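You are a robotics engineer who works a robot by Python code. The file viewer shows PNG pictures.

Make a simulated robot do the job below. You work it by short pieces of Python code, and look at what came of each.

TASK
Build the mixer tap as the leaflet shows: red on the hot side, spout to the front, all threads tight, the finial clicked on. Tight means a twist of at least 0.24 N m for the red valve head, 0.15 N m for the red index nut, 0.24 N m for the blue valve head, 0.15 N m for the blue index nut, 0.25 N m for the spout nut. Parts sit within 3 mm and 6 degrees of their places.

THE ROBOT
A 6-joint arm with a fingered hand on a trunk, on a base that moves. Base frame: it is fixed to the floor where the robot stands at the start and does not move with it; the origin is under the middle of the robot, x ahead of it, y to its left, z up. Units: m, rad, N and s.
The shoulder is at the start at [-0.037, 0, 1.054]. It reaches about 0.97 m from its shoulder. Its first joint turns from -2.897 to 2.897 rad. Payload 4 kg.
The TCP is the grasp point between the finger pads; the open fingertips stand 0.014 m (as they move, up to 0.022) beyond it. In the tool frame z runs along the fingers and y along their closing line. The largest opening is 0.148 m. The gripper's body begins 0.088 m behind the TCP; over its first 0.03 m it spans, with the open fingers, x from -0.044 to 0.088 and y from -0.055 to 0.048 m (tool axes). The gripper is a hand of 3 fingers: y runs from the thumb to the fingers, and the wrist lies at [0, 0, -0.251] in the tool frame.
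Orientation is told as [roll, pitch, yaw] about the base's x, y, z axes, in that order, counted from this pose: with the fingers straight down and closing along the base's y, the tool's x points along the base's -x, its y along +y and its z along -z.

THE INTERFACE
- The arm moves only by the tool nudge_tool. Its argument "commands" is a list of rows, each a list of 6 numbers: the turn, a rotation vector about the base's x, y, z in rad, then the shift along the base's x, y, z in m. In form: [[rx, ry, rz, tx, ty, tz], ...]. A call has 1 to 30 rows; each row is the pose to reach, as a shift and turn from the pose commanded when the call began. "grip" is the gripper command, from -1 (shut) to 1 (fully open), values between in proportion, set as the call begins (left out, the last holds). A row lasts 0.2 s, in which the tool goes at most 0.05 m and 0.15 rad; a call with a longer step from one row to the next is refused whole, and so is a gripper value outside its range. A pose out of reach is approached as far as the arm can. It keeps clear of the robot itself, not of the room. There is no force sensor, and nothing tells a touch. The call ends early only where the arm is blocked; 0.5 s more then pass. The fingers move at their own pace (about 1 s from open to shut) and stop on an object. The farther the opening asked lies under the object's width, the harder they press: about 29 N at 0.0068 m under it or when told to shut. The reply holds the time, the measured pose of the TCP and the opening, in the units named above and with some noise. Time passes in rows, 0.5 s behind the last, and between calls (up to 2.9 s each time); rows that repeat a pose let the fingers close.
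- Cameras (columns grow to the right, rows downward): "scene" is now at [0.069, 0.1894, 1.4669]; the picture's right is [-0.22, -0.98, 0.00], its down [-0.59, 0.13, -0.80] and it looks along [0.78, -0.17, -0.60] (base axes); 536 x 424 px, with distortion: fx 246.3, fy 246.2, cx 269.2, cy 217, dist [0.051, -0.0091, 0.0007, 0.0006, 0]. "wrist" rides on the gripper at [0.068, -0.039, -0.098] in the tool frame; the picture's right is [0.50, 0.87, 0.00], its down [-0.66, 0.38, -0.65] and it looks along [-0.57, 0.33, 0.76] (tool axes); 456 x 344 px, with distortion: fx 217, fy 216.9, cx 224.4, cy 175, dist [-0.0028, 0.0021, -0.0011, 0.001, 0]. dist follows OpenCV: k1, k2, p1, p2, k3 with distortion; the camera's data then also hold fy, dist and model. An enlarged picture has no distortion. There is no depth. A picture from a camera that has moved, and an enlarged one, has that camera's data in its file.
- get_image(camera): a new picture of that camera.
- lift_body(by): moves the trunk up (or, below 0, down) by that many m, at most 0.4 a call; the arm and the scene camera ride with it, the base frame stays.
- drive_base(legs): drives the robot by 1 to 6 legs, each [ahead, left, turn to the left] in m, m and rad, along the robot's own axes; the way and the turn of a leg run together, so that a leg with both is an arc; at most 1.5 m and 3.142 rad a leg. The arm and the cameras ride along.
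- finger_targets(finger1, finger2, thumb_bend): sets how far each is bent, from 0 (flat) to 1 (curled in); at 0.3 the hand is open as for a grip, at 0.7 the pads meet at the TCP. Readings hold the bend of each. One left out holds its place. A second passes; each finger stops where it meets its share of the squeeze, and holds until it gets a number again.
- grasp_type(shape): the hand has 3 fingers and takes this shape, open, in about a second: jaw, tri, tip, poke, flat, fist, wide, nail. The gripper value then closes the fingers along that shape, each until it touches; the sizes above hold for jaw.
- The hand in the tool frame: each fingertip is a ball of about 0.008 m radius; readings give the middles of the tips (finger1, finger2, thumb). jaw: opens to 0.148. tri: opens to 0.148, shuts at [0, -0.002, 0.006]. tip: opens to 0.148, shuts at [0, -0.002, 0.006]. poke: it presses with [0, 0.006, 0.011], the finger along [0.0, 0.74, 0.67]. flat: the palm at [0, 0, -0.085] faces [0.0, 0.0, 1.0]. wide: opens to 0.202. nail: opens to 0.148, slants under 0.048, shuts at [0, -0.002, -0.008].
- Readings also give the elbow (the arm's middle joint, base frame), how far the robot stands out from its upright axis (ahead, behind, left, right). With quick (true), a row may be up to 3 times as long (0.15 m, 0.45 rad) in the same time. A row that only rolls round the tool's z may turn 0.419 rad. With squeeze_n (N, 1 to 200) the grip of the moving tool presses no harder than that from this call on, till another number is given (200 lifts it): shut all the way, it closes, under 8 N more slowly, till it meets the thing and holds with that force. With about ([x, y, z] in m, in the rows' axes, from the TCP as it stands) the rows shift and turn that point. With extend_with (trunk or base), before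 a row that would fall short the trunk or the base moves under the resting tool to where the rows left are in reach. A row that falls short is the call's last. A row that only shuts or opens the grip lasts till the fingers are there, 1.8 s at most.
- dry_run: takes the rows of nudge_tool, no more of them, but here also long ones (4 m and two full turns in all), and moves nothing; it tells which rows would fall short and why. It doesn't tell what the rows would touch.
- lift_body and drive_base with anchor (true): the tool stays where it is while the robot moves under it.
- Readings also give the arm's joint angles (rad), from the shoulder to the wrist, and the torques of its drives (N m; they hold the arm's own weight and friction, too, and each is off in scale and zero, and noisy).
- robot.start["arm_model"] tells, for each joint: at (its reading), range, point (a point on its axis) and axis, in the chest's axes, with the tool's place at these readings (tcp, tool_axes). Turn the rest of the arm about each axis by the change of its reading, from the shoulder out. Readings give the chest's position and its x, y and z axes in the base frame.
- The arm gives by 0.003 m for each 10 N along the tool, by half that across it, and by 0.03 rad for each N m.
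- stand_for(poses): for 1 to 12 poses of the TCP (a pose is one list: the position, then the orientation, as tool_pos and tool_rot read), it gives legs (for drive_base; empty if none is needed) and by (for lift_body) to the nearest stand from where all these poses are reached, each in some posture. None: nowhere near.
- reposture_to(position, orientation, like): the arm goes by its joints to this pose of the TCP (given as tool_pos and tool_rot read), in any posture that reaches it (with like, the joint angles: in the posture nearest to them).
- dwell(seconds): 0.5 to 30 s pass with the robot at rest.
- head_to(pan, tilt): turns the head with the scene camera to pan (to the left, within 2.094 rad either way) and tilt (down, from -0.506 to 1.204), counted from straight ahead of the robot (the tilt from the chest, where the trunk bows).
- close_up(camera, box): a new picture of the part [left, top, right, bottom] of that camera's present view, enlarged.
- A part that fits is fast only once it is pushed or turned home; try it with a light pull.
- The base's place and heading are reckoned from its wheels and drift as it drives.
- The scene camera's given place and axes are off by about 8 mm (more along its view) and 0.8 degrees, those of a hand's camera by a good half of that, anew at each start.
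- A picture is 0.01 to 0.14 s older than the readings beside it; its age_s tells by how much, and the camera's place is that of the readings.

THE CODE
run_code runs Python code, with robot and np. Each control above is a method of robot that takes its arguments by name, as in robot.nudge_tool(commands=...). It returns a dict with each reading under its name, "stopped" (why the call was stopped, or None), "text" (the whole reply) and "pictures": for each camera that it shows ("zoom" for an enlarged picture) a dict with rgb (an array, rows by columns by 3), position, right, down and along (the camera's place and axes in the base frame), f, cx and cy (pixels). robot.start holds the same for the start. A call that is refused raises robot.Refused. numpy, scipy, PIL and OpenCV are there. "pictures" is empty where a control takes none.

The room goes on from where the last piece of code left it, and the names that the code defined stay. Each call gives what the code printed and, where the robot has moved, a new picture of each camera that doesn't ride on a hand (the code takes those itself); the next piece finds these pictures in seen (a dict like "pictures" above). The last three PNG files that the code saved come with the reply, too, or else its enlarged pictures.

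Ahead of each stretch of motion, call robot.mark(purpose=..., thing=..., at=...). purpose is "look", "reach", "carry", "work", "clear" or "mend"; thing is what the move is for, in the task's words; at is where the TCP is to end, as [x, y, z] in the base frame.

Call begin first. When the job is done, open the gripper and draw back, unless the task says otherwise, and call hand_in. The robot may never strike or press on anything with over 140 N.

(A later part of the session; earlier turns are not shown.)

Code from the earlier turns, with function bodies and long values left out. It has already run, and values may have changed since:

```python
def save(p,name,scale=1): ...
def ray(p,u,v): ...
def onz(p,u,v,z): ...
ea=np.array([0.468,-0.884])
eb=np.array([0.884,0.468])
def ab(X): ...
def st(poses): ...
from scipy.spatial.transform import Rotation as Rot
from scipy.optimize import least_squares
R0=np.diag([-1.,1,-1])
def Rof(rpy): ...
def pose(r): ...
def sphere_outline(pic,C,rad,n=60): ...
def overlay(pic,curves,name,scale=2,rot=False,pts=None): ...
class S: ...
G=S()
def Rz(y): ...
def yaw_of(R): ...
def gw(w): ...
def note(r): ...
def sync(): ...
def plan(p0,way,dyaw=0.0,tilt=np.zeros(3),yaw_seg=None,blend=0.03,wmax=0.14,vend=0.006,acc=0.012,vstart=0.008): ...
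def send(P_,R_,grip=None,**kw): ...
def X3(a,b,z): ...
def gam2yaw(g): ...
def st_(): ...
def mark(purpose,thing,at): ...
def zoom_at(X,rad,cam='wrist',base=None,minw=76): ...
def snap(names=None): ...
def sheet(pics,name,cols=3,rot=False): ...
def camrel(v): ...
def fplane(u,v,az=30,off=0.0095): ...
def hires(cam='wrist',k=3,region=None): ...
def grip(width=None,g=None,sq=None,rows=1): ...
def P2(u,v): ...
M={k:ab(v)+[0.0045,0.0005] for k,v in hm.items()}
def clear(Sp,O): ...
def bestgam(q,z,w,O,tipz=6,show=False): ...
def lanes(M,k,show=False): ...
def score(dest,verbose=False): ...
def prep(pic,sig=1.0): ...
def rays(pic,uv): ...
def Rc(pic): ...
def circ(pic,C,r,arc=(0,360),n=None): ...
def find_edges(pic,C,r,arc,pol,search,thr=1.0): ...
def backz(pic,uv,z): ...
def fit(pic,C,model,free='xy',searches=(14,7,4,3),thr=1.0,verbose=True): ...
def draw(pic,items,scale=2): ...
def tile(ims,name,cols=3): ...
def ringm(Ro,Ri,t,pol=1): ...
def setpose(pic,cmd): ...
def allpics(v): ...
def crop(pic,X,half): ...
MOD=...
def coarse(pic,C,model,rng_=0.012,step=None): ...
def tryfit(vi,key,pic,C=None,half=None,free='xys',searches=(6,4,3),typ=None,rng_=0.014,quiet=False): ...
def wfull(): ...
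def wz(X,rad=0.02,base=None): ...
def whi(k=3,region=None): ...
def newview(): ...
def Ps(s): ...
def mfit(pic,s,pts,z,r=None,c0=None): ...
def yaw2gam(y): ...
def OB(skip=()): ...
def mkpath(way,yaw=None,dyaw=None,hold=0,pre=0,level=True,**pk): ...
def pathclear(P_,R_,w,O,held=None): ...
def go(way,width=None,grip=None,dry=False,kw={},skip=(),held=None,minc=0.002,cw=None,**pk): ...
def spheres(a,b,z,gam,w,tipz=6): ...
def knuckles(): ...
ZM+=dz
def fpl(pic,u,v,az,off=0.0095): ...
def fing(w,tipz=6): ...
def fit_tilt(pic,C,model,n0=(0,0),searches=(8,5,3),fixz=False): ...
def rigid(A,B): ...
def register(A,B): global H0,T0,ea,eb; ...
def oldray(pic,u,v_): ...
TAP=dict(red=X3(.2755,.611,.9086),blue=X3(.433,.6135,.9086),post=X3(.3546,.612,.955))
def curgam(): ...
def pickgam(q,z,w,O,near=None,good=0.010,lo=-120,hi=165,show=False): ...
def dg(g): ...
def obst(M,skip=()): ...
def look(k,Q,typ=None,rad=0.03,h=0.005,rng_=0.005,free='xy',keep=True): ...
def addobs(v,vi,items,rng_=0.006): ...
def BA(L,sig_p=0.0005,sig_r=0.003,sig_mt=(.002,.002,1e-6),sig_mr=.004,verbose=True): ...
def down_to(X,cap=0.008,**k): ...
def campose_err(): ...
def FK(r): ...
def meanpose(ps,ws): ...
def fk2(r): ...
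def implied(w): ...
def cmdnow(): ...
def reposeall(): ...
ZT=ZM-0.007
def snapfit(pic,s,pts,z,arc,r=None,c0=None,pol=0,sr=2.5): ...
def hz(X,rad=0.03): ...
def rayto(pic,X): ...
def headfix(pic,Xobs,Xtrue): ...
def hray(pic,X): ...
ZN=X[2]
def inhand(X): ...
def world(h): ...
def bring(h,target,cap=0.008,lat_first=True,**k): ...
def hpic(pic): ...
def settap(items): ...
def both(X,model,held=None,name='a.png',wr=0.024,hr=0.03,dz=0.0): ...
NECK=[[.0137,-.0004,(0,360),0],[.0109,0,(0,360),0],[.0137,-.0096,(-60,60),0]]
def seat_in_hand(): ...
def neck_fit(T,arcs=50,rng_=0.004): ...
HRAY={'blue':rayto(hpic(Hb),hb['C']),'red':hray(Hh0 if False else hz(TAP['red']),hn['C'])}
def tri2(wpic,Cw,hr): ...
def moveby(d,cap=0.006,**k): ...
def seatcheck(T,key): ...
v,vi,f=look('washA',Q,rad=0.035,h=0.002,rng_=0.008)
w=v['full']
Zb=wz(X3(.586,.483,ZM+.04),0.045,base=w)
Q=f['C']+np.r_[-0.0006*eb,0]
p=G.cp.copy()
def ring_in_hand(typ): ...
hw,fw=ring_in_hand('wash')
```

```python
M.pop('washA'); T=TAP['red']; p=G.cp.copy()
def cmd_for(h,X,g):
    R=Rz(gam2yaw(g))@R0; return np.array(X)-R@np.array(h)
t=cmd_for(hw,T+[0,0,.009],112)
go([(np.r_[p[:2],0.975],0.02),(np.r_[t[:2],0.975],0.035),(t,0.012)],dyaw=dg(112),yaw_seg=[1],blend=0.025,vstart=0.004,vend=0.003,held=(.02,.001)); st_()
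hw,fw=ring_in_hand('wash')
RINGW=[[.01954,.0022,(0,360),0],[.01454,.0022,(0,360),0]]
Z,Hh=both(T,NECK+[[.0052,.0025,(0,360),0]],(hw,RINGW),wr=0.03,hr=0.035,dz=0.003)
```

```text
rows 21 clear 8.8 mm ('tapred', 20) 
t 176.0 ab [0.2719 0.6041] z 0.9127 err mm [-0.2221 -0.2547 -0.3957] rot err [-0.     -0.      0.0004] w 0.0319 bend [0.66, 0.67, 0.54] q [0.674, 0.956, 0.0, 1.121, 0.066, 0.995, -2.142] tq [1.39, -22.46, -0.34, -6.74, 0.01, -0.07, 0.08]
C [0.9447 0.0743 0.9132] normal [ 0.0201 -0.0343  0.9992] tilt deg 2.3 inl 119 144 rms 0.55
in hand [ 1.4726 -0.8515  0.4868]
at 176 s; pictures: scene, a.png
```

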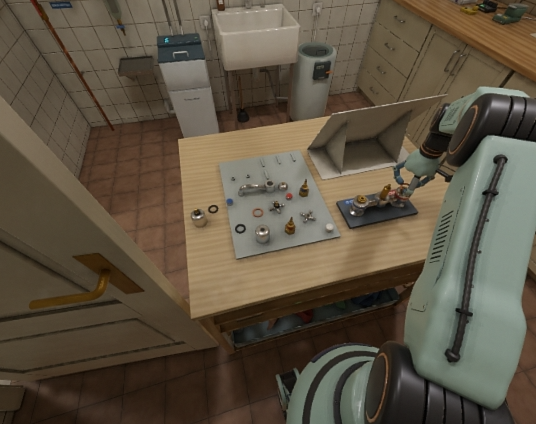

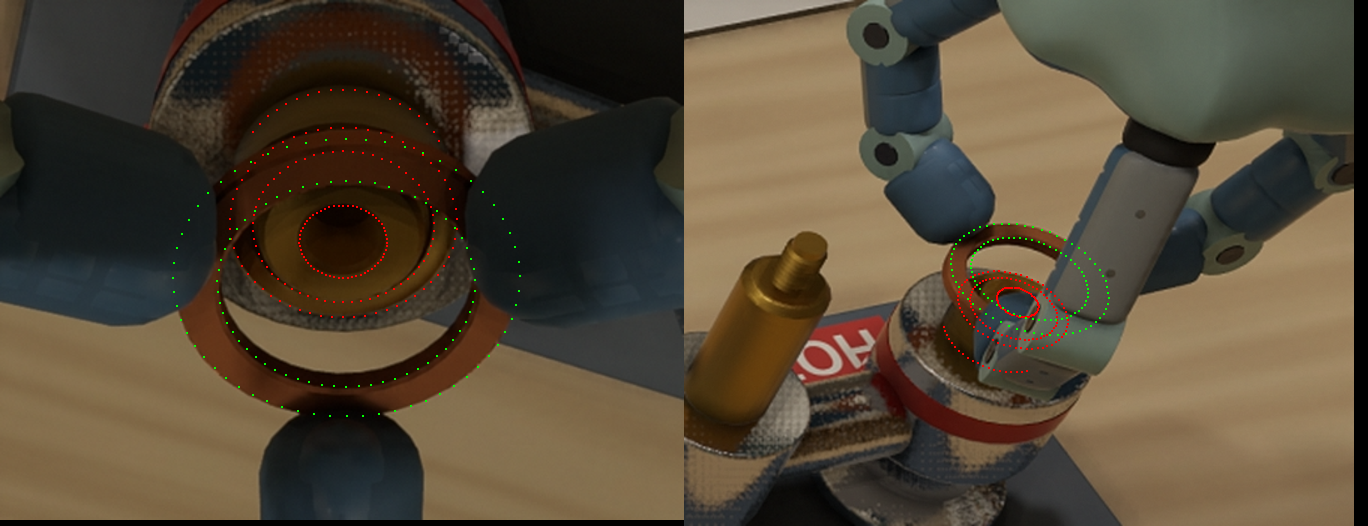

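```python
def ringcheck(T,key,typ,tm,Z,Hh,fw,arcs=(-150,10)):
    m=MOD[typ]; Ro,t,Ri=m[0][0],m[0][1],m[2][0]; pol=m[0][3]; npol=m[2][3]
    fn=fit(Z,T,tm,'xy',searches=(4,3,2.5))
    hm_=[[Ro,t,(95,265),0],[Ro,0,(-85,85),0],[Ri,0,(115,245),0],[Ri,t,(-65,65),0]]
    C=coarse(Hh,fw['C'],hm_,0.003,0.0002); fh=fit(Hh,C,hm_,'xy',searches=(3,2.5))
    Xs,e1=tri2(Z,fw['C'],rayto(Hh,fh['C'])); Xn,e2=tri2(Z,fn['C'],HRAY[key])
    d=(Xs-Xn); print('e',round(e1,2),round(e2,2),'ring - target',d*1e3,'wrist only',(fw['C']-fn['C'])*1e3)
    tile([draw(Z,[(fn['C'],fn['model'])],1.5),draw(Hh,[(fh['C'],fh['model'])],1.25)],'a.png'); return d,fw['C']-fn['C']
TM=[[.0137,-.0004,(100,260),0],[.0109,0,(90,270),0],[.0137,-.0096,(-50,50),0]]
d,d0=ringcheck(T,'red','wash',TM,Z,Hh,fw)
```

```text
C [0.9451 0.0755 0.9042] r [13.7, 10.9, 13.7] n [49, 37, 33] rms 0.58
C [0.9454 0.0728 0.9132] r [19.54, 19.54, 14.54, 14.54] n [14, 32, 29, 26] rms 0.72
e 0.15 0.19 ring - target [-0.7604 -1.7902  8.0709] wrist only [-0.337  -1.2503  8.9831]
at 176 s; pictures: a.png
```

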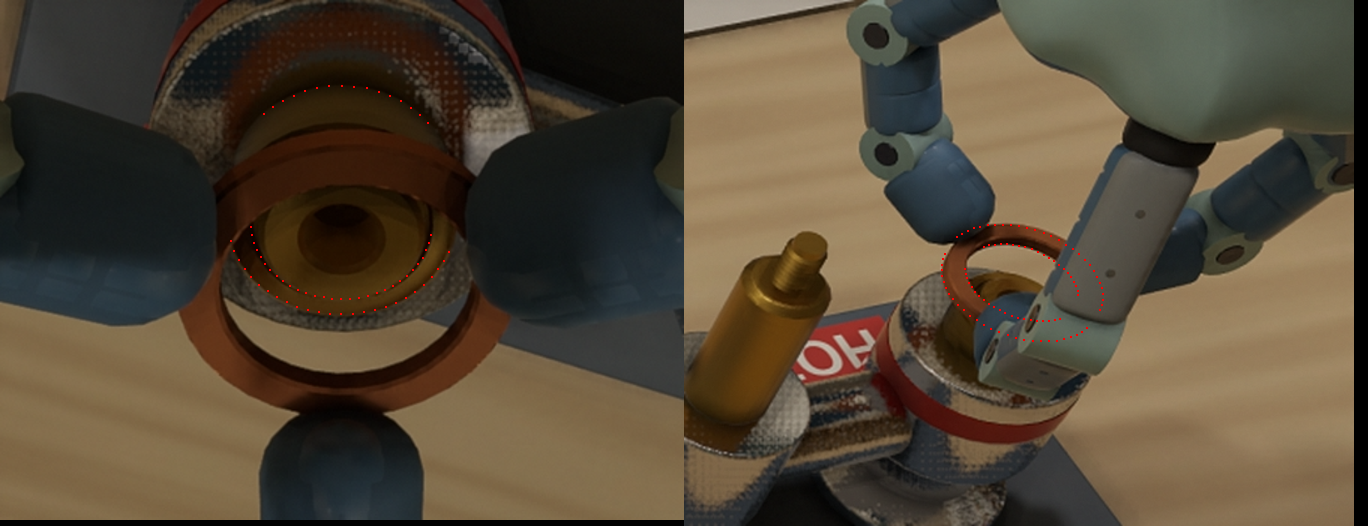

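```python
moveby([.0006,.0016,-.0072]); st_()
hw,fw=ring_in_hand('wash')
Z=wz(T+[0,0,.003],0.03); Hh=hpic(hz(T+[0,0,.005],0.035))
TM=[[.0109,0,(80,280),0],[.0052,.0025,(0,360),0],[.0137,-.0096,(-50,50),0]]
d,d0=ringcheck(T,'red','wash',TM,Z,Hh,fw)
```

```text
rows 2 clear 4.6 mm ('tapred', 1) 
t 176.7 ab [0.272  0.6047] z 0.9059 err mm [-0.2221 -1.6547  0.0043] rot err [-0.0007  0.0019  0.0004] w 0.0319 bend [0.66, 0.67, 0.54] q [0.675, 0.965, 0.0, 1.127, 0.066, 0.979, -2.145] tq [1.26, -23.03, -0.15, -6.38, 0.01, -0.07, 0.04]
C [0.9456 0.0748 0.9054] normal [ 0.0312 -0.0218  0.9993] tilt deg 2.2 inl 125 134 rms 0.52
in hand [ 1.3854 -0.7652  0.678 ]
C [0.9449 0.0743 0.9042] r [10.9, 5.2, 13.7] n [41, 119, 7] rms 0.53
C [0.9458 0.0735 0.9054] r [19.54, 19.54, 14.54, 14.54] n [25, 26, 24, 22] rms 0.75
e 0.37 0.46 ring - target [-0.3387 -0.737  -0.3545] wrist only [0.7733 0.4484 1.1546]
at 177 s; pictures: scene, a.png
```

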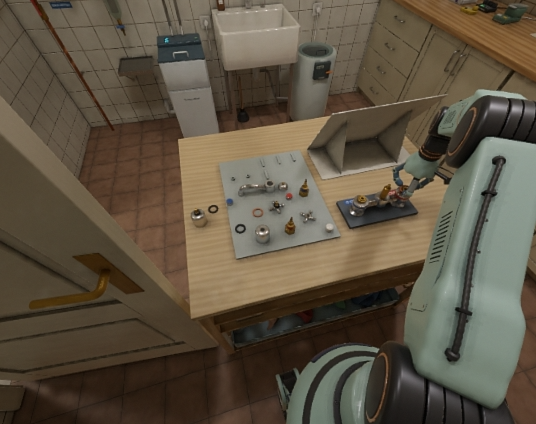

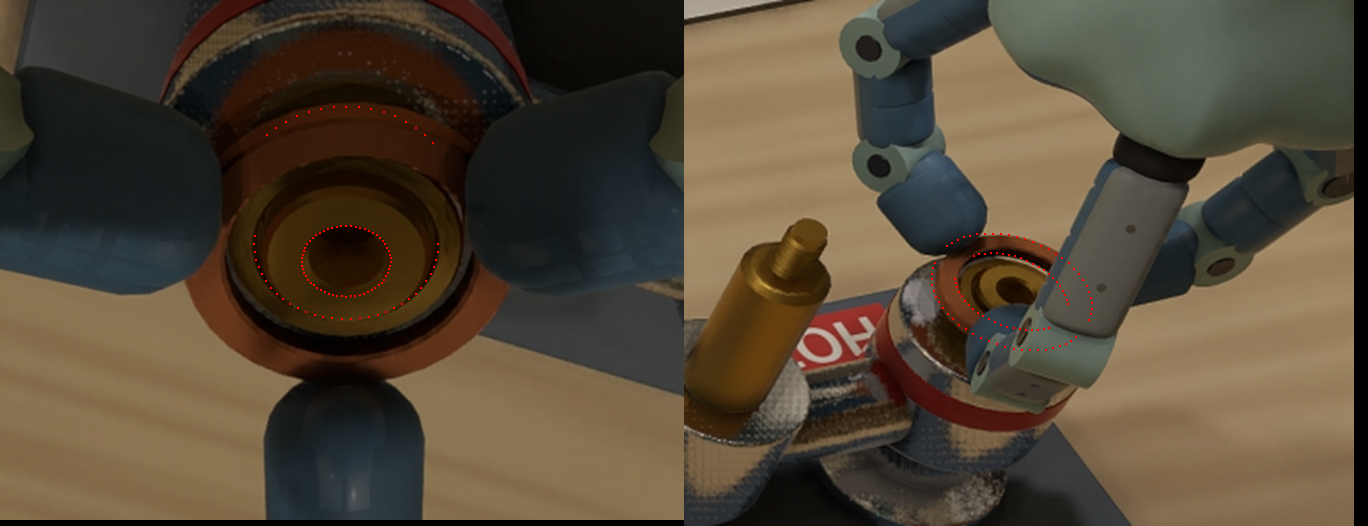

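```python
go([(G.cp+[0,0,-.0095],0.003)],vend=0.002,vstart=0.003,minc=-1); st_()
Z=wz(T+[0,0,-.004],0.032)
grip(width=0.047); st_()
Z2=wz(T+[0,0,-.004],0.032); tile([draw(Z,[],1.5),draw(Z2,[(T+[0,0,-.0096],RINGW)],1.5)],'a.png')
```

```text
rows 4 clear 0.2 mm ('tapred', 3) 
t 177.7 ab [0.2714 0.6057] z 0.8975 err mm [ 0.3779 -0.6547  1.1043] rot err [0.0012 0.0026 0.0004] w 0.0319 bend [0.66, 0.67, 0.54] q [0.675, 0.979, 0.0, 1.126, 0.066, 0.967, -2.145] tq [2.09, -22.29, 0.08, -6.73, -0.01, 0.04, -0.1]
t 178.7 ab [0.2713 0.6059] z 0.8975 err mm [ 0.4779 -0.4547  1.1043] rot err [0.0012 0.0026 0.0004] w 0.0475 bend [0.61, 0.61, 0.49] q [0.675, 0.979, 0.0, 1.126, 0.066, 0.967, -2.145] tq [1.38, -22.48, 0.07, -6.45, 0.01, 0.03, -0.01]
at 179 s; pictures: scene, a.png
```

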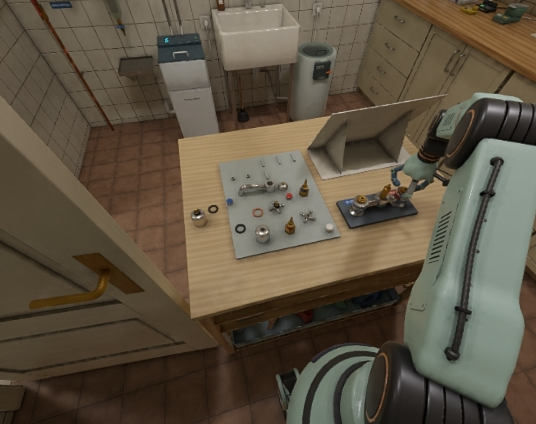

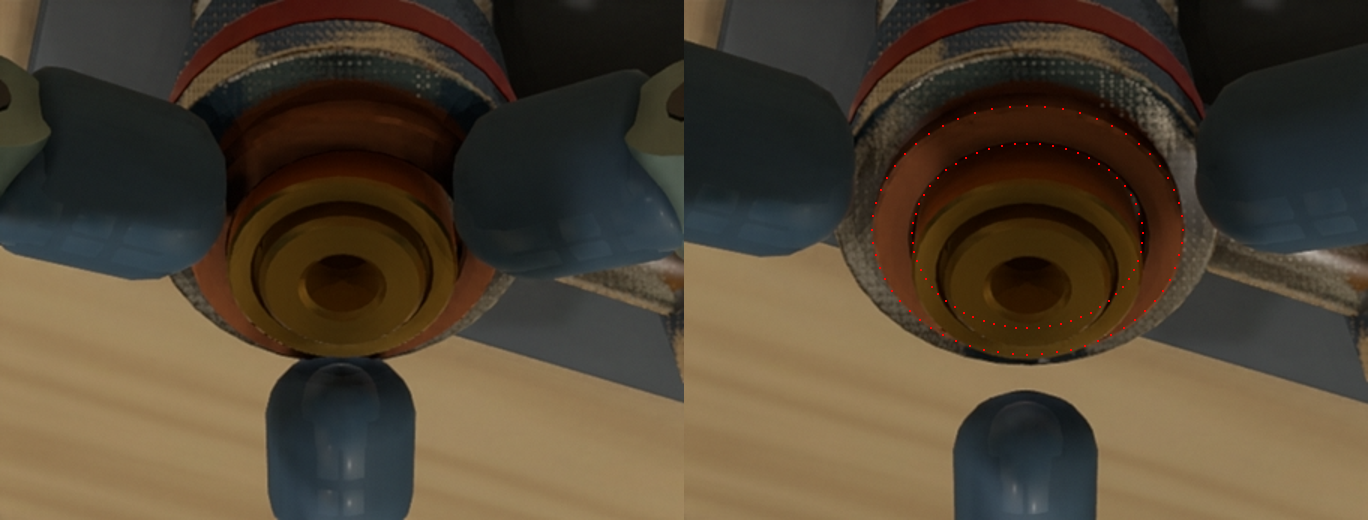

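```python
Q=X3(*M['washB'],ZM); mark('reach','copper washer',Q); p=G.cp.copy()
go([(np.r_[p[:2],0.97],0.025),(np.r_[Q[:2],0.95],0.045),(Q+[0,0,.022],0.02)],dyaw=dg(68),yaw_seg=[1],blend=0.035,vstart=0.005,skip=('washB',)); st_()
v,vi,f=look('washB',Q,rad=0.035,h=0.002,rng_=0.005)
im=draw(f['pic'],[(f['C'],f['model'])],1.2)
assert f['rms']<0.7 and np.linalg.norm(f['C']-Q)<0.003
Q=(f['C']*2+Q)/3
bring([0,0,0],Q+[0,0,-.0032],skip=('washB',)); st_()
mark('carry','copper washer',TAP['blue']+[0,0,-.009])
grip(g=-1,sq=5); st_()
p=G.cp.copy(); go([(p+[0,0,0.03],0.008)],vstart=0.004,skip=('washB',),minc=-1); st_()
hw,fw=ring_in_hand('wash'); tile([im,draw(fw['pic'],[(fw['C'],fw['model'])],1.2)],'a.png')
```

```text
rows 20 clear 5.0 mm ('tapred', 0) 
t 183.1 ab [0.776  0.5311] z 0.8508 err mm [ 0.9965 -0.7706 -0.7713] rot err [0.0002 0.0032 0.0042] w 0.0477 bend [0.61, 0.61, 0.5] q [-0.168, 0.894, 0.0, 1.438, -0.026, 0.721, -0.483] tq [-0.13, -21.63, 0.25, -5.24, 0.05, -0.02, -0.02]
24 washB [0.7762 0.5309] z 0.8296 r0 19.54 [53, 53, 43, 21] rms 0.57
offset mm [  0.96  -1.04 -22.  ]
move by [ -0.46   0.2  -24.77]
rows 4 clear 17.2 mm ('crossA', 3) 
t 184.1 ab [0.775  0.5292] z 0.8295 err mm [-0.6469 -0.9695  2.6947] rot err [-0.0007  0.0035  0.0042] w 0.0477 bend [0.61, 0.61, 0.5] q [-0.166, 0.937, 0.0, 1.424, -0.028, 0.691, -0.485] tq [-0.12, -19.16, 0.2, -4.91, 0.03, -0.28, 0.04]
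t 184.8 ab [0.7749 0.5293] z 0.829 err mm [-0.6469 -0.8695  2.1947] rot err [-0.0003  0.0045  0.0042] w 0.0358 bend [0.66, 0.66, 0.55] q [-0.166, 0.939, 0.0, 1.424, -0.028, 0.689, -0.483] tq [-0.01, -20.33, 0.0, -4.91, 0.06, -0.04, 0.02]
rows 4 clear 17.1 mm ('crossA', 0) 
t 186.0 ab [0.7757 0.5307] z 0.857 err mm [ 0.9531 -0.8695  0.1947] rot err [-0.0007  0.0035  0.0042] w 0.0323 bend [0.67, 0.67, 0.54] q [-0.168, 0.883, 0.0, 1.44, -0.026, 0.73, -0.483] tq [-0.37, -20.57, -0.08, -6.18, 0.02, 0.11, -0.01]
C [ 1.125  -0.4019  0.8568] normal [-0.0283  0.0212  0.9994] tilt deg 2.0 inl 143 162 rms 0.54
in hand [ 1.0721 -1.5491  0.2049]
at 186 s; pictures: scene, a.png
```

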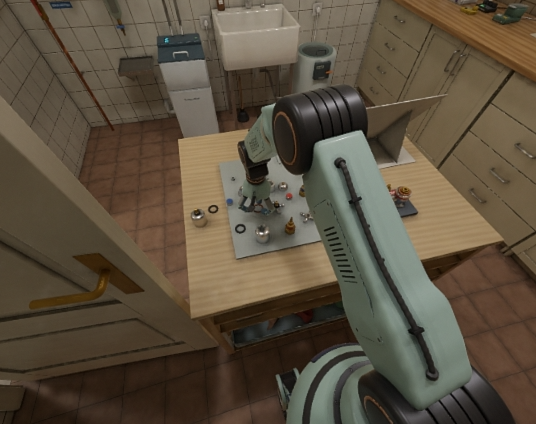

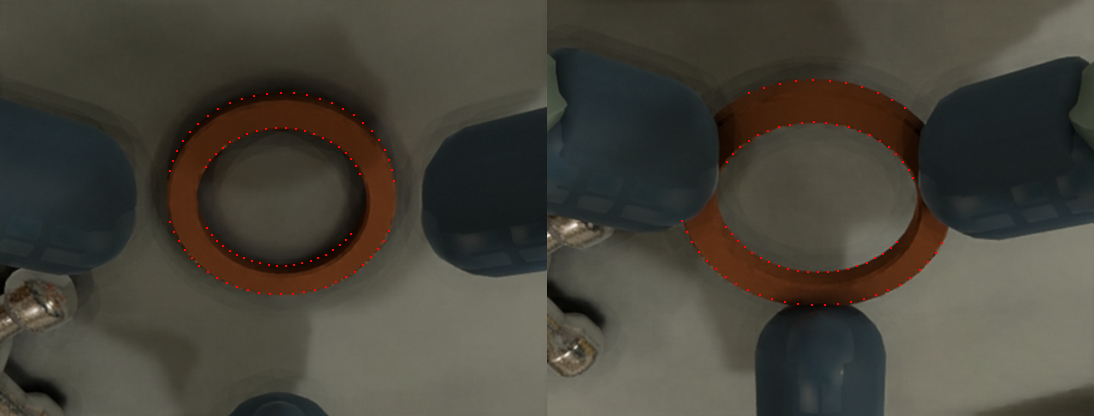

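```python
M.pop('washB'); T=TAP['blue']; p=G.cp.copy()
def deeper(h,dz):
    d=np.array(h)-G.mt; return np.array(h)+d/d[2]*dz
t=cmd_for(deeper(hw,0.001),T+[0,0,.0055],152)
go([(np.r_[p[:2],0.935],0.02),(np.r_[t[:2],0.935],0.035),(t,0.010)],dyaw=dg(152),yaw_seg=[1],blend=0.018,vstart=0.004,vend=0.002,held=(.02,.001)); st_()
hw,fw=ring_in_hand('wash')
Z=wz(T+[0,0,.003],0.03); Hh=hpic(hz(T+[0,0,.005],0.035))
TM=[[.0109,0,(80,280),0],[.0137,-.0004,(120,240),0],[.0052,.0025,(0,360),0]]
d,d0=ringcheck(coarse(Z,T,TM,0.003,0.0002),'blue','wash',TM,Z,Hh,fw)
```

```text
rows 18 clear 7.3 mm ('tapblue', 17) 
t 190.1 ab [0.4332 0.6093] z 0.9108 err mm [ 1.552   0.5325 -0.1129] rot err [-0.0047  0.006   0.0033] w 0.0317 bend [0.67, 0.67, 0.54] q [0.454, 0.73, 0.0, 1.587, 0.063, 0.744, -2.632] tq [1.04, -19.02, 0.47, -6.24, -0.02, -0.01, 0.01]
C [ 1.0253 -0.0637  0.9104] normal [ 0.0038 -0.0277  0.9996] tilt deg 1.6 inl 132 147 rms 0.51
in hand [ 1.3729 -1.5423  0.6401]
C [ 1.0256 -0.0621  0.9042] r [10.9, 13.7, 5.2] n [47, 13, 116] rms 0.48
C [ 1.0245 -0.0665  0.9104] r [19.54, 19.54, 14.54, 14.54] n [44, 13, 43, 34] rms 0.63
e 2.16 2.78 ring - target [-0.1385 -1.815   5.576 ] wrist only [-0.3246 -1.6153  6.1576]
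at 190 s; pictures: scene, a.png
```

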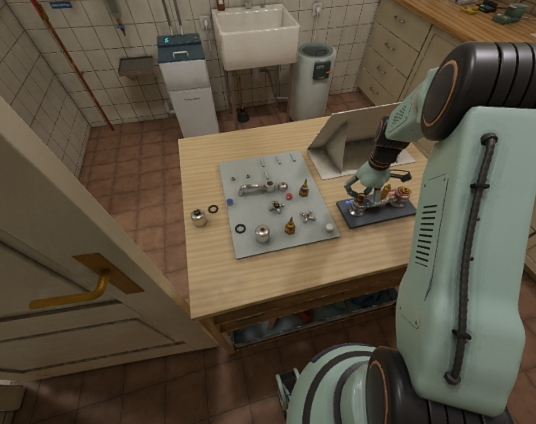

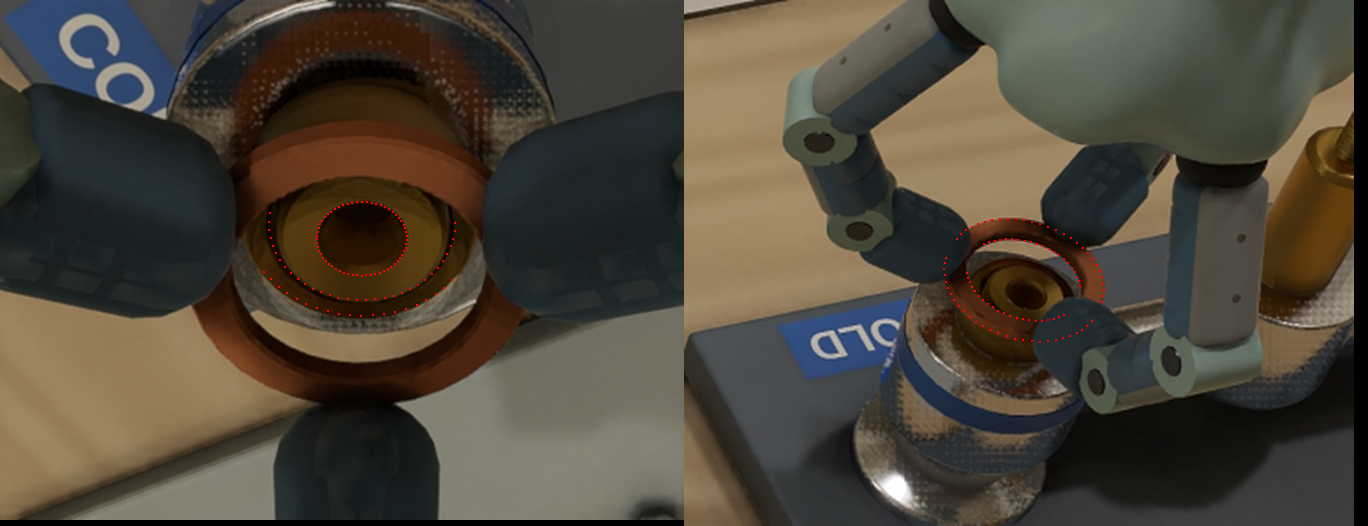

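```python
TAP['blue']=np.array([1.0248,-0.0630,ZN]); TAP['post'][:2]=(TAP['blue'][:2]+TAP['red'][:2])/2; settap([]); T=TAP['blue']
d=np.array([.0002,.0017,-.0085]); go([(G.cp+d*[1,1,.3],0.003),(G.cp+d,0.003)],vend=0.002,vstart=0.003,blend=0.001,minc=-1); st_()
hw,fw=ring_in_hand('wash'); Z,Hh=both(T,[],None,wr=0.03,hr=0.035)
```

```text
rows 4 clear 2.6 mm ('tapblue', 3) 
t 191.4 ab [0.4322 0.6094] z 0.9063 err mm [ 0.952  -0.2675  3.8871] rot err [-0.0003  0.0036  0.0003] w 0.026 bend [0.7, 0.72, 0.56] q [0.456, 0.74, 0.0, 1.585, 0.059, 0.733, -2.63] tq [-0.8, -16.07, 0.01, -3.19, 0.36, 0.16, 0.01]
C [ 1.0224 -0.0647  0.9097] normal [-0.1311 -0.0051  0.9914] tilt deg 7.5 inl 51 53 rms 0.48
in hand [-1.2809 -1.7818 -3.4737]
at 191 s; pictures: scene, a.png
```

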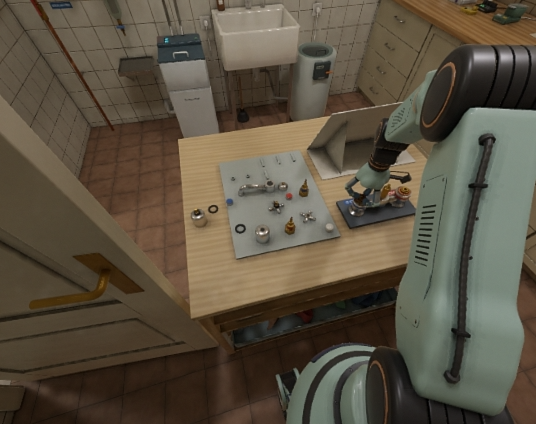

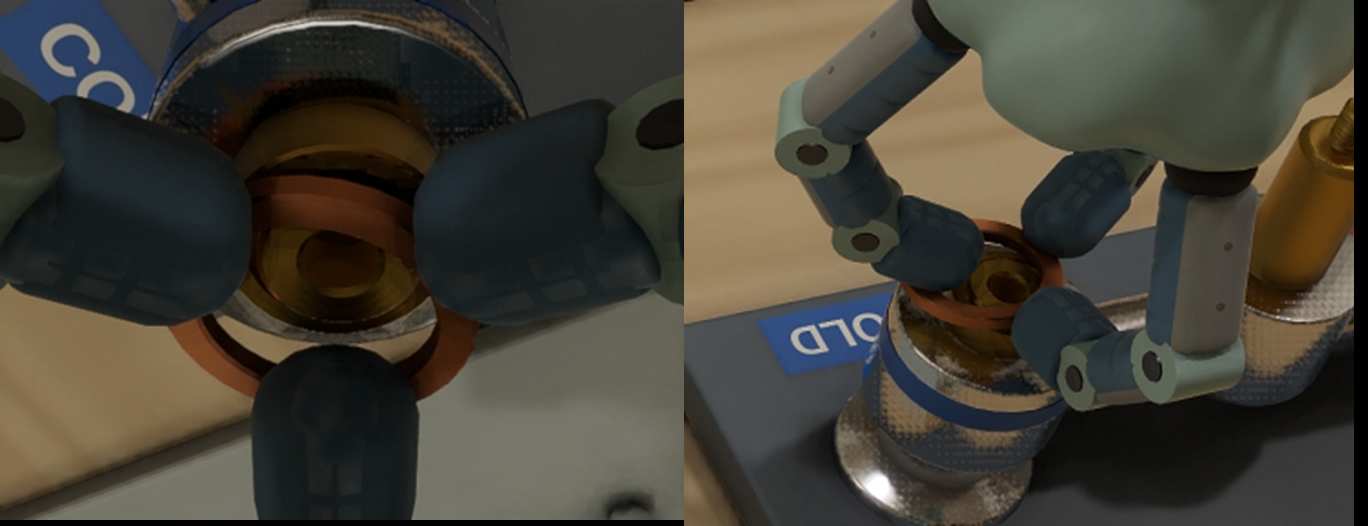

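```python
print(G.last['fingertips'])
Z=wz(T+[0,0,.002],0.03); Hh=hpic(hz(T+[0,0,.004],0.02))
def bright(pic,gain=1.8):
    o=dict(pic); o['rgb']=(255*(np.asarray(pic['rgb'])/255.*gain).clip(0,1)**0.85).astype(np.uint8); return o
save(bright(Z),'a.png',2); save(bright(Hh,1.5),'b.png',2)
```

```text
[[0.0158, 0.0094, -0.0097], [-0.0144, 0.0081, -0.0113], [0.0, -0.02, -0.0108]]
at 191 s; pictures: a.png, b.png
```

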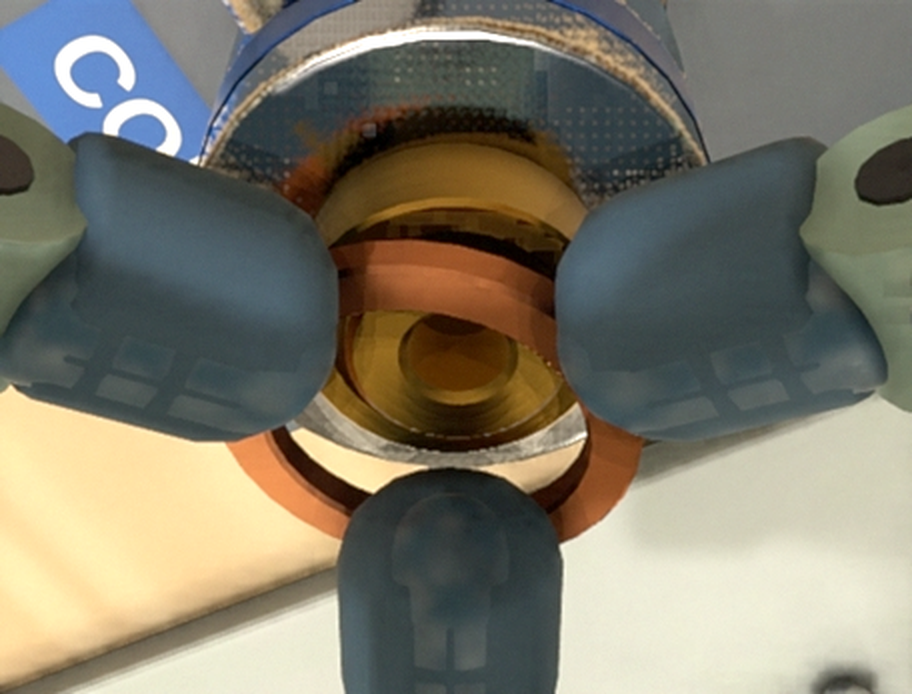

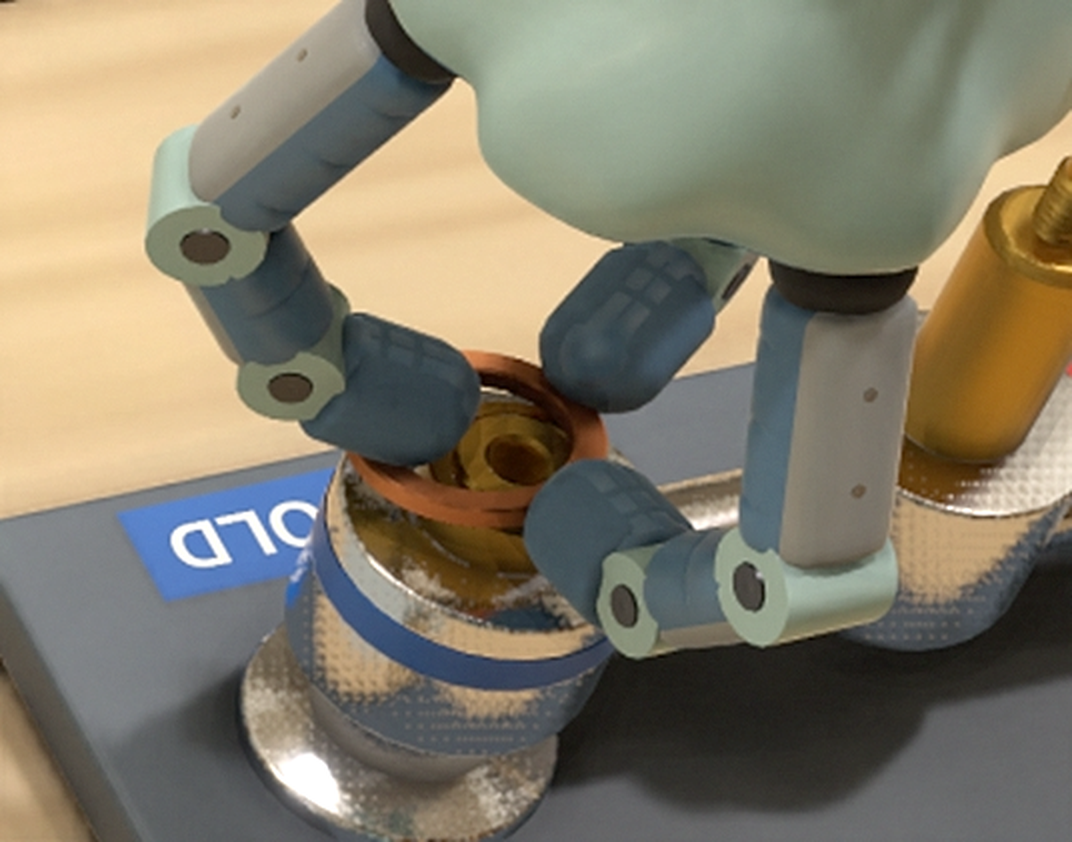

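```python
mark('mend','copper washer',T+[0,0,-.009])
gN=np.radians(curgam()); near=np.r_[np.cos(gN)*ea+np.sin(gN)*eb,0]
send([G.cp+near*0.001+[0,0,.004],G.cp+near*0.002+[0,0,.008],G.cp+near*0.002+[0,0,.011]],[G.cR]*3,gw(0.031)); st_(); print(G.last['fingertips'])
Z=wz(T+[0,0,.0],0.034); Hh=hpic(hz(T+[0,0,.0],0.03)); tile([draw(bright(Z,1.5),[],1.5),draw(bright(Hh,1.3),[],1.25)],'a.png')
```

```text
t 192.4 ab [0.4308 0.6106] z 0.9138 err mm [ 1.3862 -0.4672  0.3871] rot err [-0.0035  0.0019  0.0033] w 0.0303 bend [0.67, 0.67, 0.55] q [0.459, 0.726, 0.0, 1.585, 0.061, 0.75, -2.635] tq [1.08, -19.35, 0.25, -5.85, 0.05, 0.1, -0.04]
[[0.0199, 0.0119, -0.0082], [-0.0199, 0.0109, -0.0084], [-0.0003, -0.0229, -0.0078]]
at 192 s; pictures: scene, a.png
```

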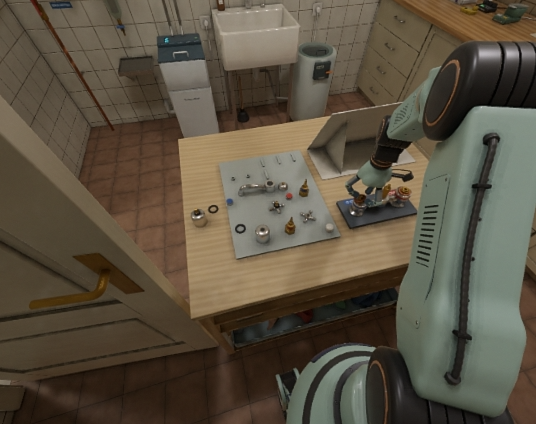

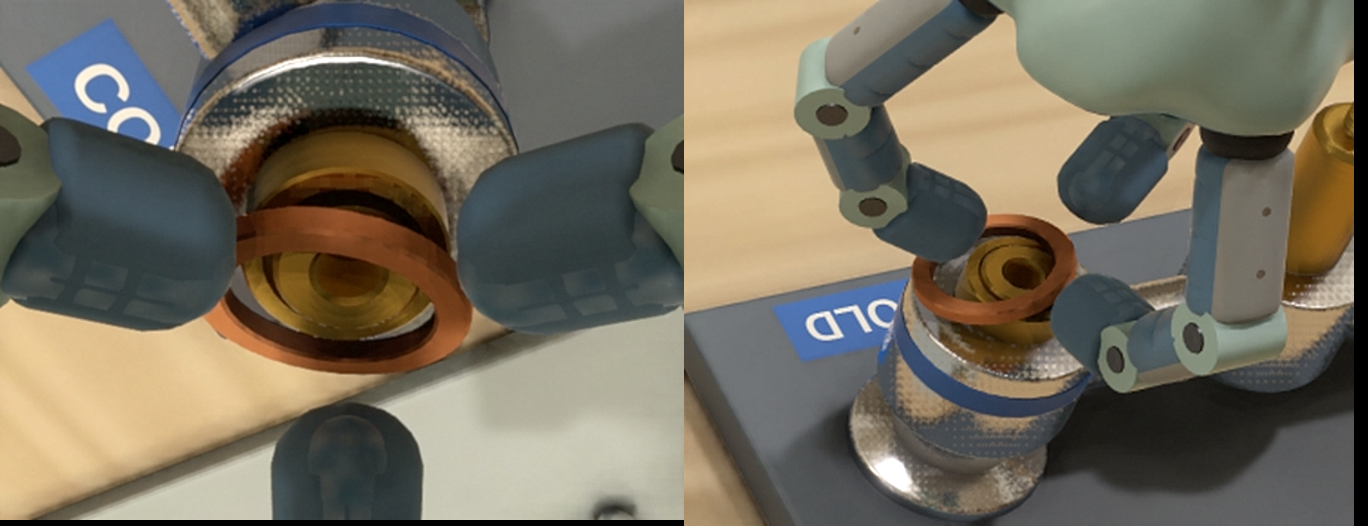

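```python
def fit_ring_pts(obs,C0,rv0):
    """obs: list of (pic,scale,pts,r,h)"""
    def res(x):
        C=C0+x[:3]; Rm=Rot.from_rotvec(rv0+np.r_[x[3:5],0]).as_matrix(); out=[]
        for pic,s,pts,r,h in obs:
            d=rays(pic,np.array([Ps(s)(*p) for p in pts]))@Rc(pic).T@Rm; o=Rm.T@(pic['position']-C)
            Pq=o+d*((h-o[2])/d[:,2])[:,None]; out.append((np.linalg.norm(Pq[:,:2],axis=1)-r)*1e3)
        return np.concatenate(out)
    s=least_squares(res,np.zeros(5),x_scale=[1e-3]*3+[.02]*2); rv=rv0+np.r_[s.x[3:5],0]; print('max res',np.abs(s.fun).max().round(2))
    return C0+s.x[:3],Rot.from_rotvec(rv).apply([0,0,1])
rvn=np.cross([0,0,1],-near)*0.38
C,n=fit_ring_pts([(Z,1.5,[(207,322),(250,353),(310,369),(360,373),(425,366),(460,345),(472,315)],.01954,.0022),(Z,1.5,[(240,217),(300,206),(370,217),(440,247)],.01954,0),(Z,1.5,[(245,259),(300,250),(370,260),(420,284),(438,315),(415,345),(350,358),(280,346),(235,320)],.01454,.0022)],T-near*.0065+[0,0,-.002],rvn)
fn=fit(Z,T,[[.0137,-.0004,(-45,45),0],[.0052,.0025,(80,280),0]],'xy',searches=(5,3))
side=np.cross([0,0,1],near)
print('offset near,side,z',(C-fn['C'])@near*1e3,(C-fn['C'])@side*1e3,(C-fn['C'])[2]*1e3,'normal near,side',n@near,n@side)
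print('hand near,side,z',(cmdnow()[0]-fn['C'])@near*1e3,(cmdnow()[0]-fn['C'])@side*1e3,(cmdnow()[0]-fn['C'])[2]*1e3)
```

```text
max res 0.54
C [ 1.0255 -0.0635  0.9042] r [13.7, 5.2] n [23, 65] rms 0.43
offset near,side,z -4.807115358492691 2.420737668505721 0.4028229015984319 normal near,side -0.37727271036072524 0.11798837639715058
hand near,side,z 0.8362546738449406 -0.0016364670522402555 9.239724228114476
at 192 s; pictures: none, as the robot has not moved
```

```python
P_=cmdnow()[0]; N=fn['C']
A_=N+near*(-0.003)+side*0.005; A_[2]=ZN-.0096+0.0002
B_=N+near*0.0078+side*0.002; B_[2]=A_[2]
off=G.cp-P_
go([(np.r_[A_[:2],P_[2]]+off,0.006),(A_+off,0.005)],width=0.0475,pre=2,blend=0.003,vend=0.002,vstart=0.003,skip=('tapblue',),minc=0.003); st_()
Z=wz(T+[0,0,-.003],0.036); Hh=hpic(hz(T+[0,0,.0],0.03)); tile([draw(bright(Z,1.5),[],1.5),draw(bright(Hh,1.3),[],1.25)],'a.png')
```

```text
rows 7 clear 19.7 mm ('tappost', 0) 
t 194.5 ab [0.432 0.604] z 0.8961 err mm [ 1.1214 -0.8458  1.3268] rot err [-0.0035  0.0019  0.0033] w 0.0482 bend [0.61, 0.61, 0.5] q [0.45, 0.77, 0.0, 1.564, 0.063, 0.728, -2.627] tq [0.83, -19.17, 0.27, -5.17, -0.01, -0.21, -0.03]
at 195 s; pictures: scene, a.png
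```

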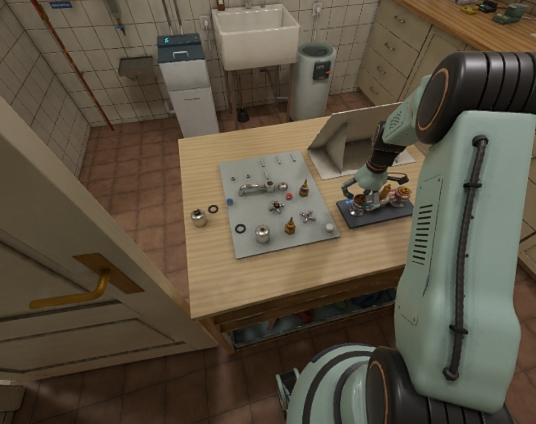

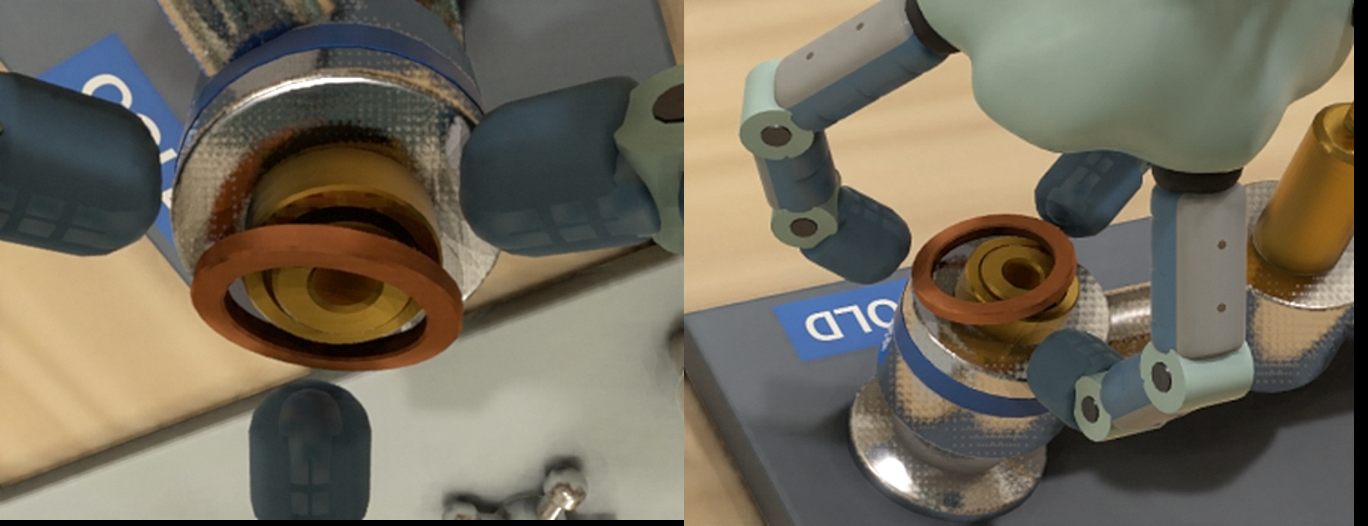

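```python
go([(G.cp+(B_-A_)+[0,0,.0003],0.002)],vend=0.0015,vstart=0.002,skip=('tapblue',),minc=0.003); st_()
Z=wz(T+[0,0,-.003],0.036); Hh=hpic(hz(T+[0,0,.0],0.03)); tile([draw(bright(Z,1.5),[],1.5),draw(bright(Hh,1.3),[],1.25)],'a.png')
```

```text
rows 6 clear 12.8 mm ('tappost', 5) 
t 196.1 ab [0.4247 0.612 ] z 0.8971 err mm [ 1.8069 -1.3956  2.0268] rot err [-0.0035  0.0019  0.0033] w 0.0483 bend [0.61, 0.61, 0.5] q [0.469, 0.763, 0.0, 1.576, 0.065, 0.723, -2.649] tq [0.85, -20.13, 0.21, -5.07, 0.01, -0.05, 0.0]
at 196 s; pictures: scene, a.png
```

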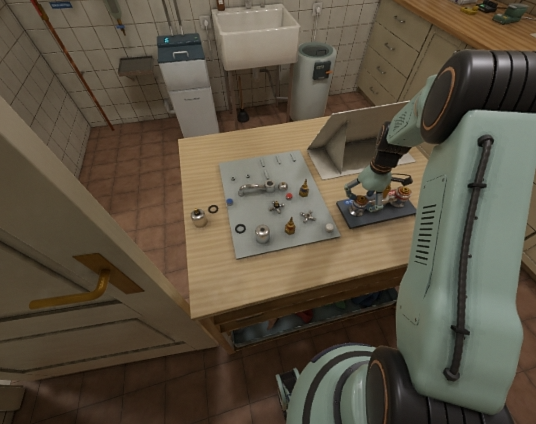

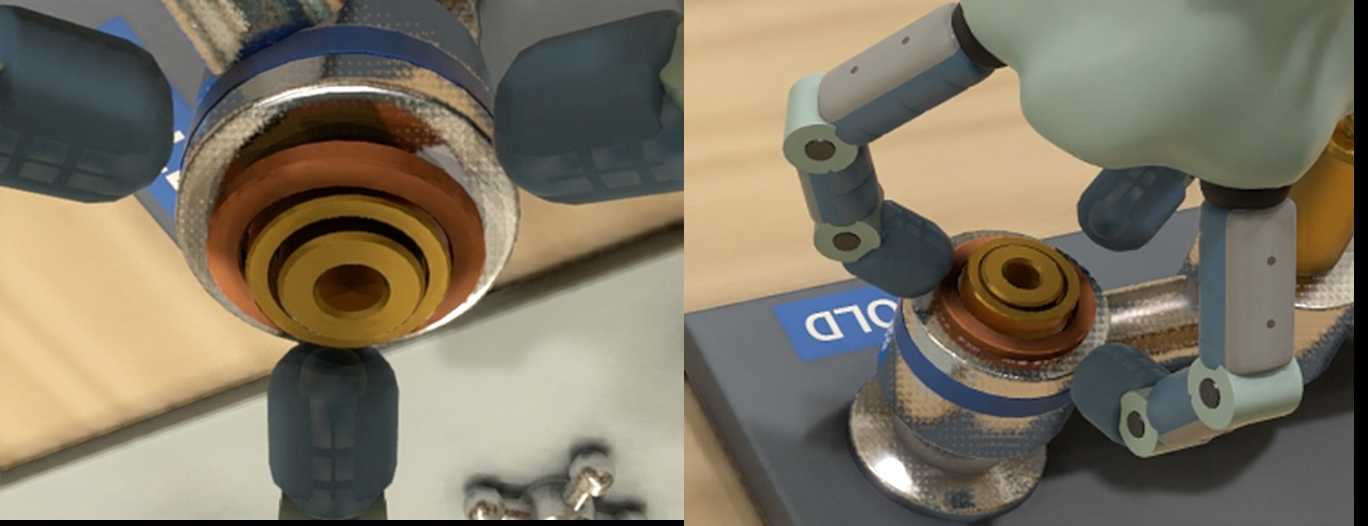

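```python
go([(G.cp-near*.005+[0,0,.004],0.004),(G.cp-near*.007+[0,0,.018],0.008)],vend=0.004,vstart=0.003,blend=0.003,skip=('tapblue',),minc=0.003); st_()
Z=wz(T+[0,0,-.003],0.034); Hh=hpic(hz(T+[0,0,.0],0.02)); it=[(T+[0,0,-.0096],RINGW)]
tile([draw(bright(Z,1.5),it,1.5),draw(bright(Hh,1.3),[],1.25)],'a.png')
```

```text
rows 4 clear 13.5 mm ('tappost', 0) 
t 197.2 ab [0.4309 0.6079] z 0.9113 err mm [ 1.087  -1.7966 -1.7732] rot err [-0.0035  0.0019  0.0033] w 0.0483 bend [0.61, 0.61, 0.5] q [0.457, 0.731, 0.0, 1.578, 0.061, 0.752, -2.632] tq [0.92, -19.46, 0.06, -5.66, 0.03, 0.11, 0.04]
at 197 s; pictures: scene, a.png
```

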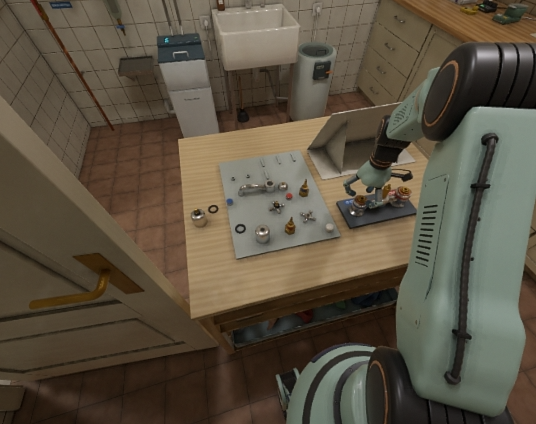

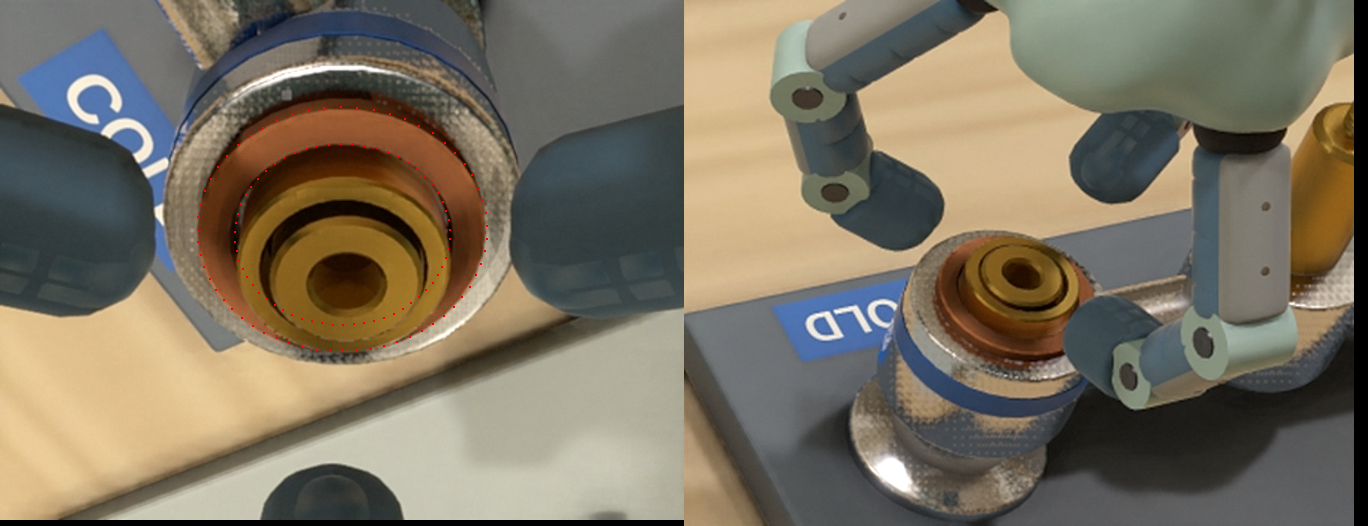

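```python
fsb=snapfit(Z,1.5,[(307,285),(389,285),(348,252),(348,318)],ZN+.0025,(0,360)); fnb=snapfit(Z,1.5,[(238,262),(451,262),(345,177),(275,205),(415,205),(300,338),(395,338)],ZN-.0004,(-150,150))
SEATOFF={'blue':np.r_[(fsb['C']-fnb['C'])[:2],0],'red':np.zeros(3)}; print(SEATOFF, fnb['C'])
G.extra=[o for o in G.extra if o[0] not in('jumpA','jumpB')]+[('jumpB',*M['shroudA'],.01,ZT+.056),('jumpB',*M['shroudA'],.004,ZT+.073)]
J=X3(*M['crossA'],ZM+.013); mark('reach','jumper',J+[0,0,.0213]); p=G.cp.copy()
G.shape='jaw'; g=pickgam(M['crossA'],ZM+.034,0.028,OB(('crossA',)),show=True); G.shape='nail'
go([(np.r_[p[:2],0.955],0.03),(np.r_[J[:2],0.955],0.045)],dyaw=dg(g),yaw_seg=[1],blend=0.025,vstart=0.005)
print(clear(spheres(*ab(G.cp),G.cp[2],g,0.148,14),OB()))
r=note(robot.grasp_type(shape='jaw')); G.shape='jaw'
go([(J+[0,0,.0245],0.015)],width=0.028,pre=2,skip=('crossA',),vend=0.003); st_()
MOD['jump0']=[[.00976,.007,(100,140),1],[.00976,.007,(220,260),1],[.00976,0,(-40,40),1],[.0037,.0229,(95,265),0]]
v,vi,f=look('jumpA',J,typ='jump0',rad=0.025,h=0.01,rng_=0.006,keep=False)
tile([draw(bright(f['pic'],1.4),[(f['C'],f['model'])],1.5),draw(v['full'],[],1.5)],'a.png')
```

```text
manual [ 1.0255 -0.0634  0.9067] 5.24 snap [ 1.0253 -0.0633  0.9067] 5.17 [120] 0.17
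manual [ 1.0251 -0.0628  0.9038] 13.4 snap [ 1.025  -0.0628  0.9038] 13.74 [86] 0.48
{'blue': array([ 0.0003, -0.0005,  0.    ]), 'red': array([0., 0., 0.])} [ 1.025  -0.0628  0.9038]
[(0, 27), (5, 25), (10, 23), (15, 22), (20, 20), (25, 19), (30, 19), (35, 19), (40, 19), (45, 20), (50, 21), (55, 22), (60, 24), (65, 26), (70, 27), (75, 25), (80, 23), (85, 22), (90, 22), (95, 22), (100, 22), (105, 24), (110, 25), (115, 28)]
gamma 150 clear 19.0
rows 11 clear 17.6 mm ('tapblue', 0) 
(np.float64(0.02079698200538832), 'redhead')
rows 9 clear 21.7 mm ('rednut', 8) 
t 204.9 ab [0.7051 0.5255] z 0.8661 err mm [ 0.8821 -0.1025 -0.9713] rot err [-0.0039  0.0012 -0.0008] w 0.0289 bend [0.62, 0.62, 0.62] q [-0.045, 0.855, 0.0, 1.457, -0.005, 0.737, -2.047] tq [0.26, -20.59, 0.23, -5.74, 0.07, -0.06, 0.0]
25 jumpA [0.7043 0.5252] z 0.8426 r0 9.76 [13, 13, 23, 30] rms 0.67
offset mm [  0.16   0.5  -24.5 ]
at 205 s; pictures: scene, a.png
```

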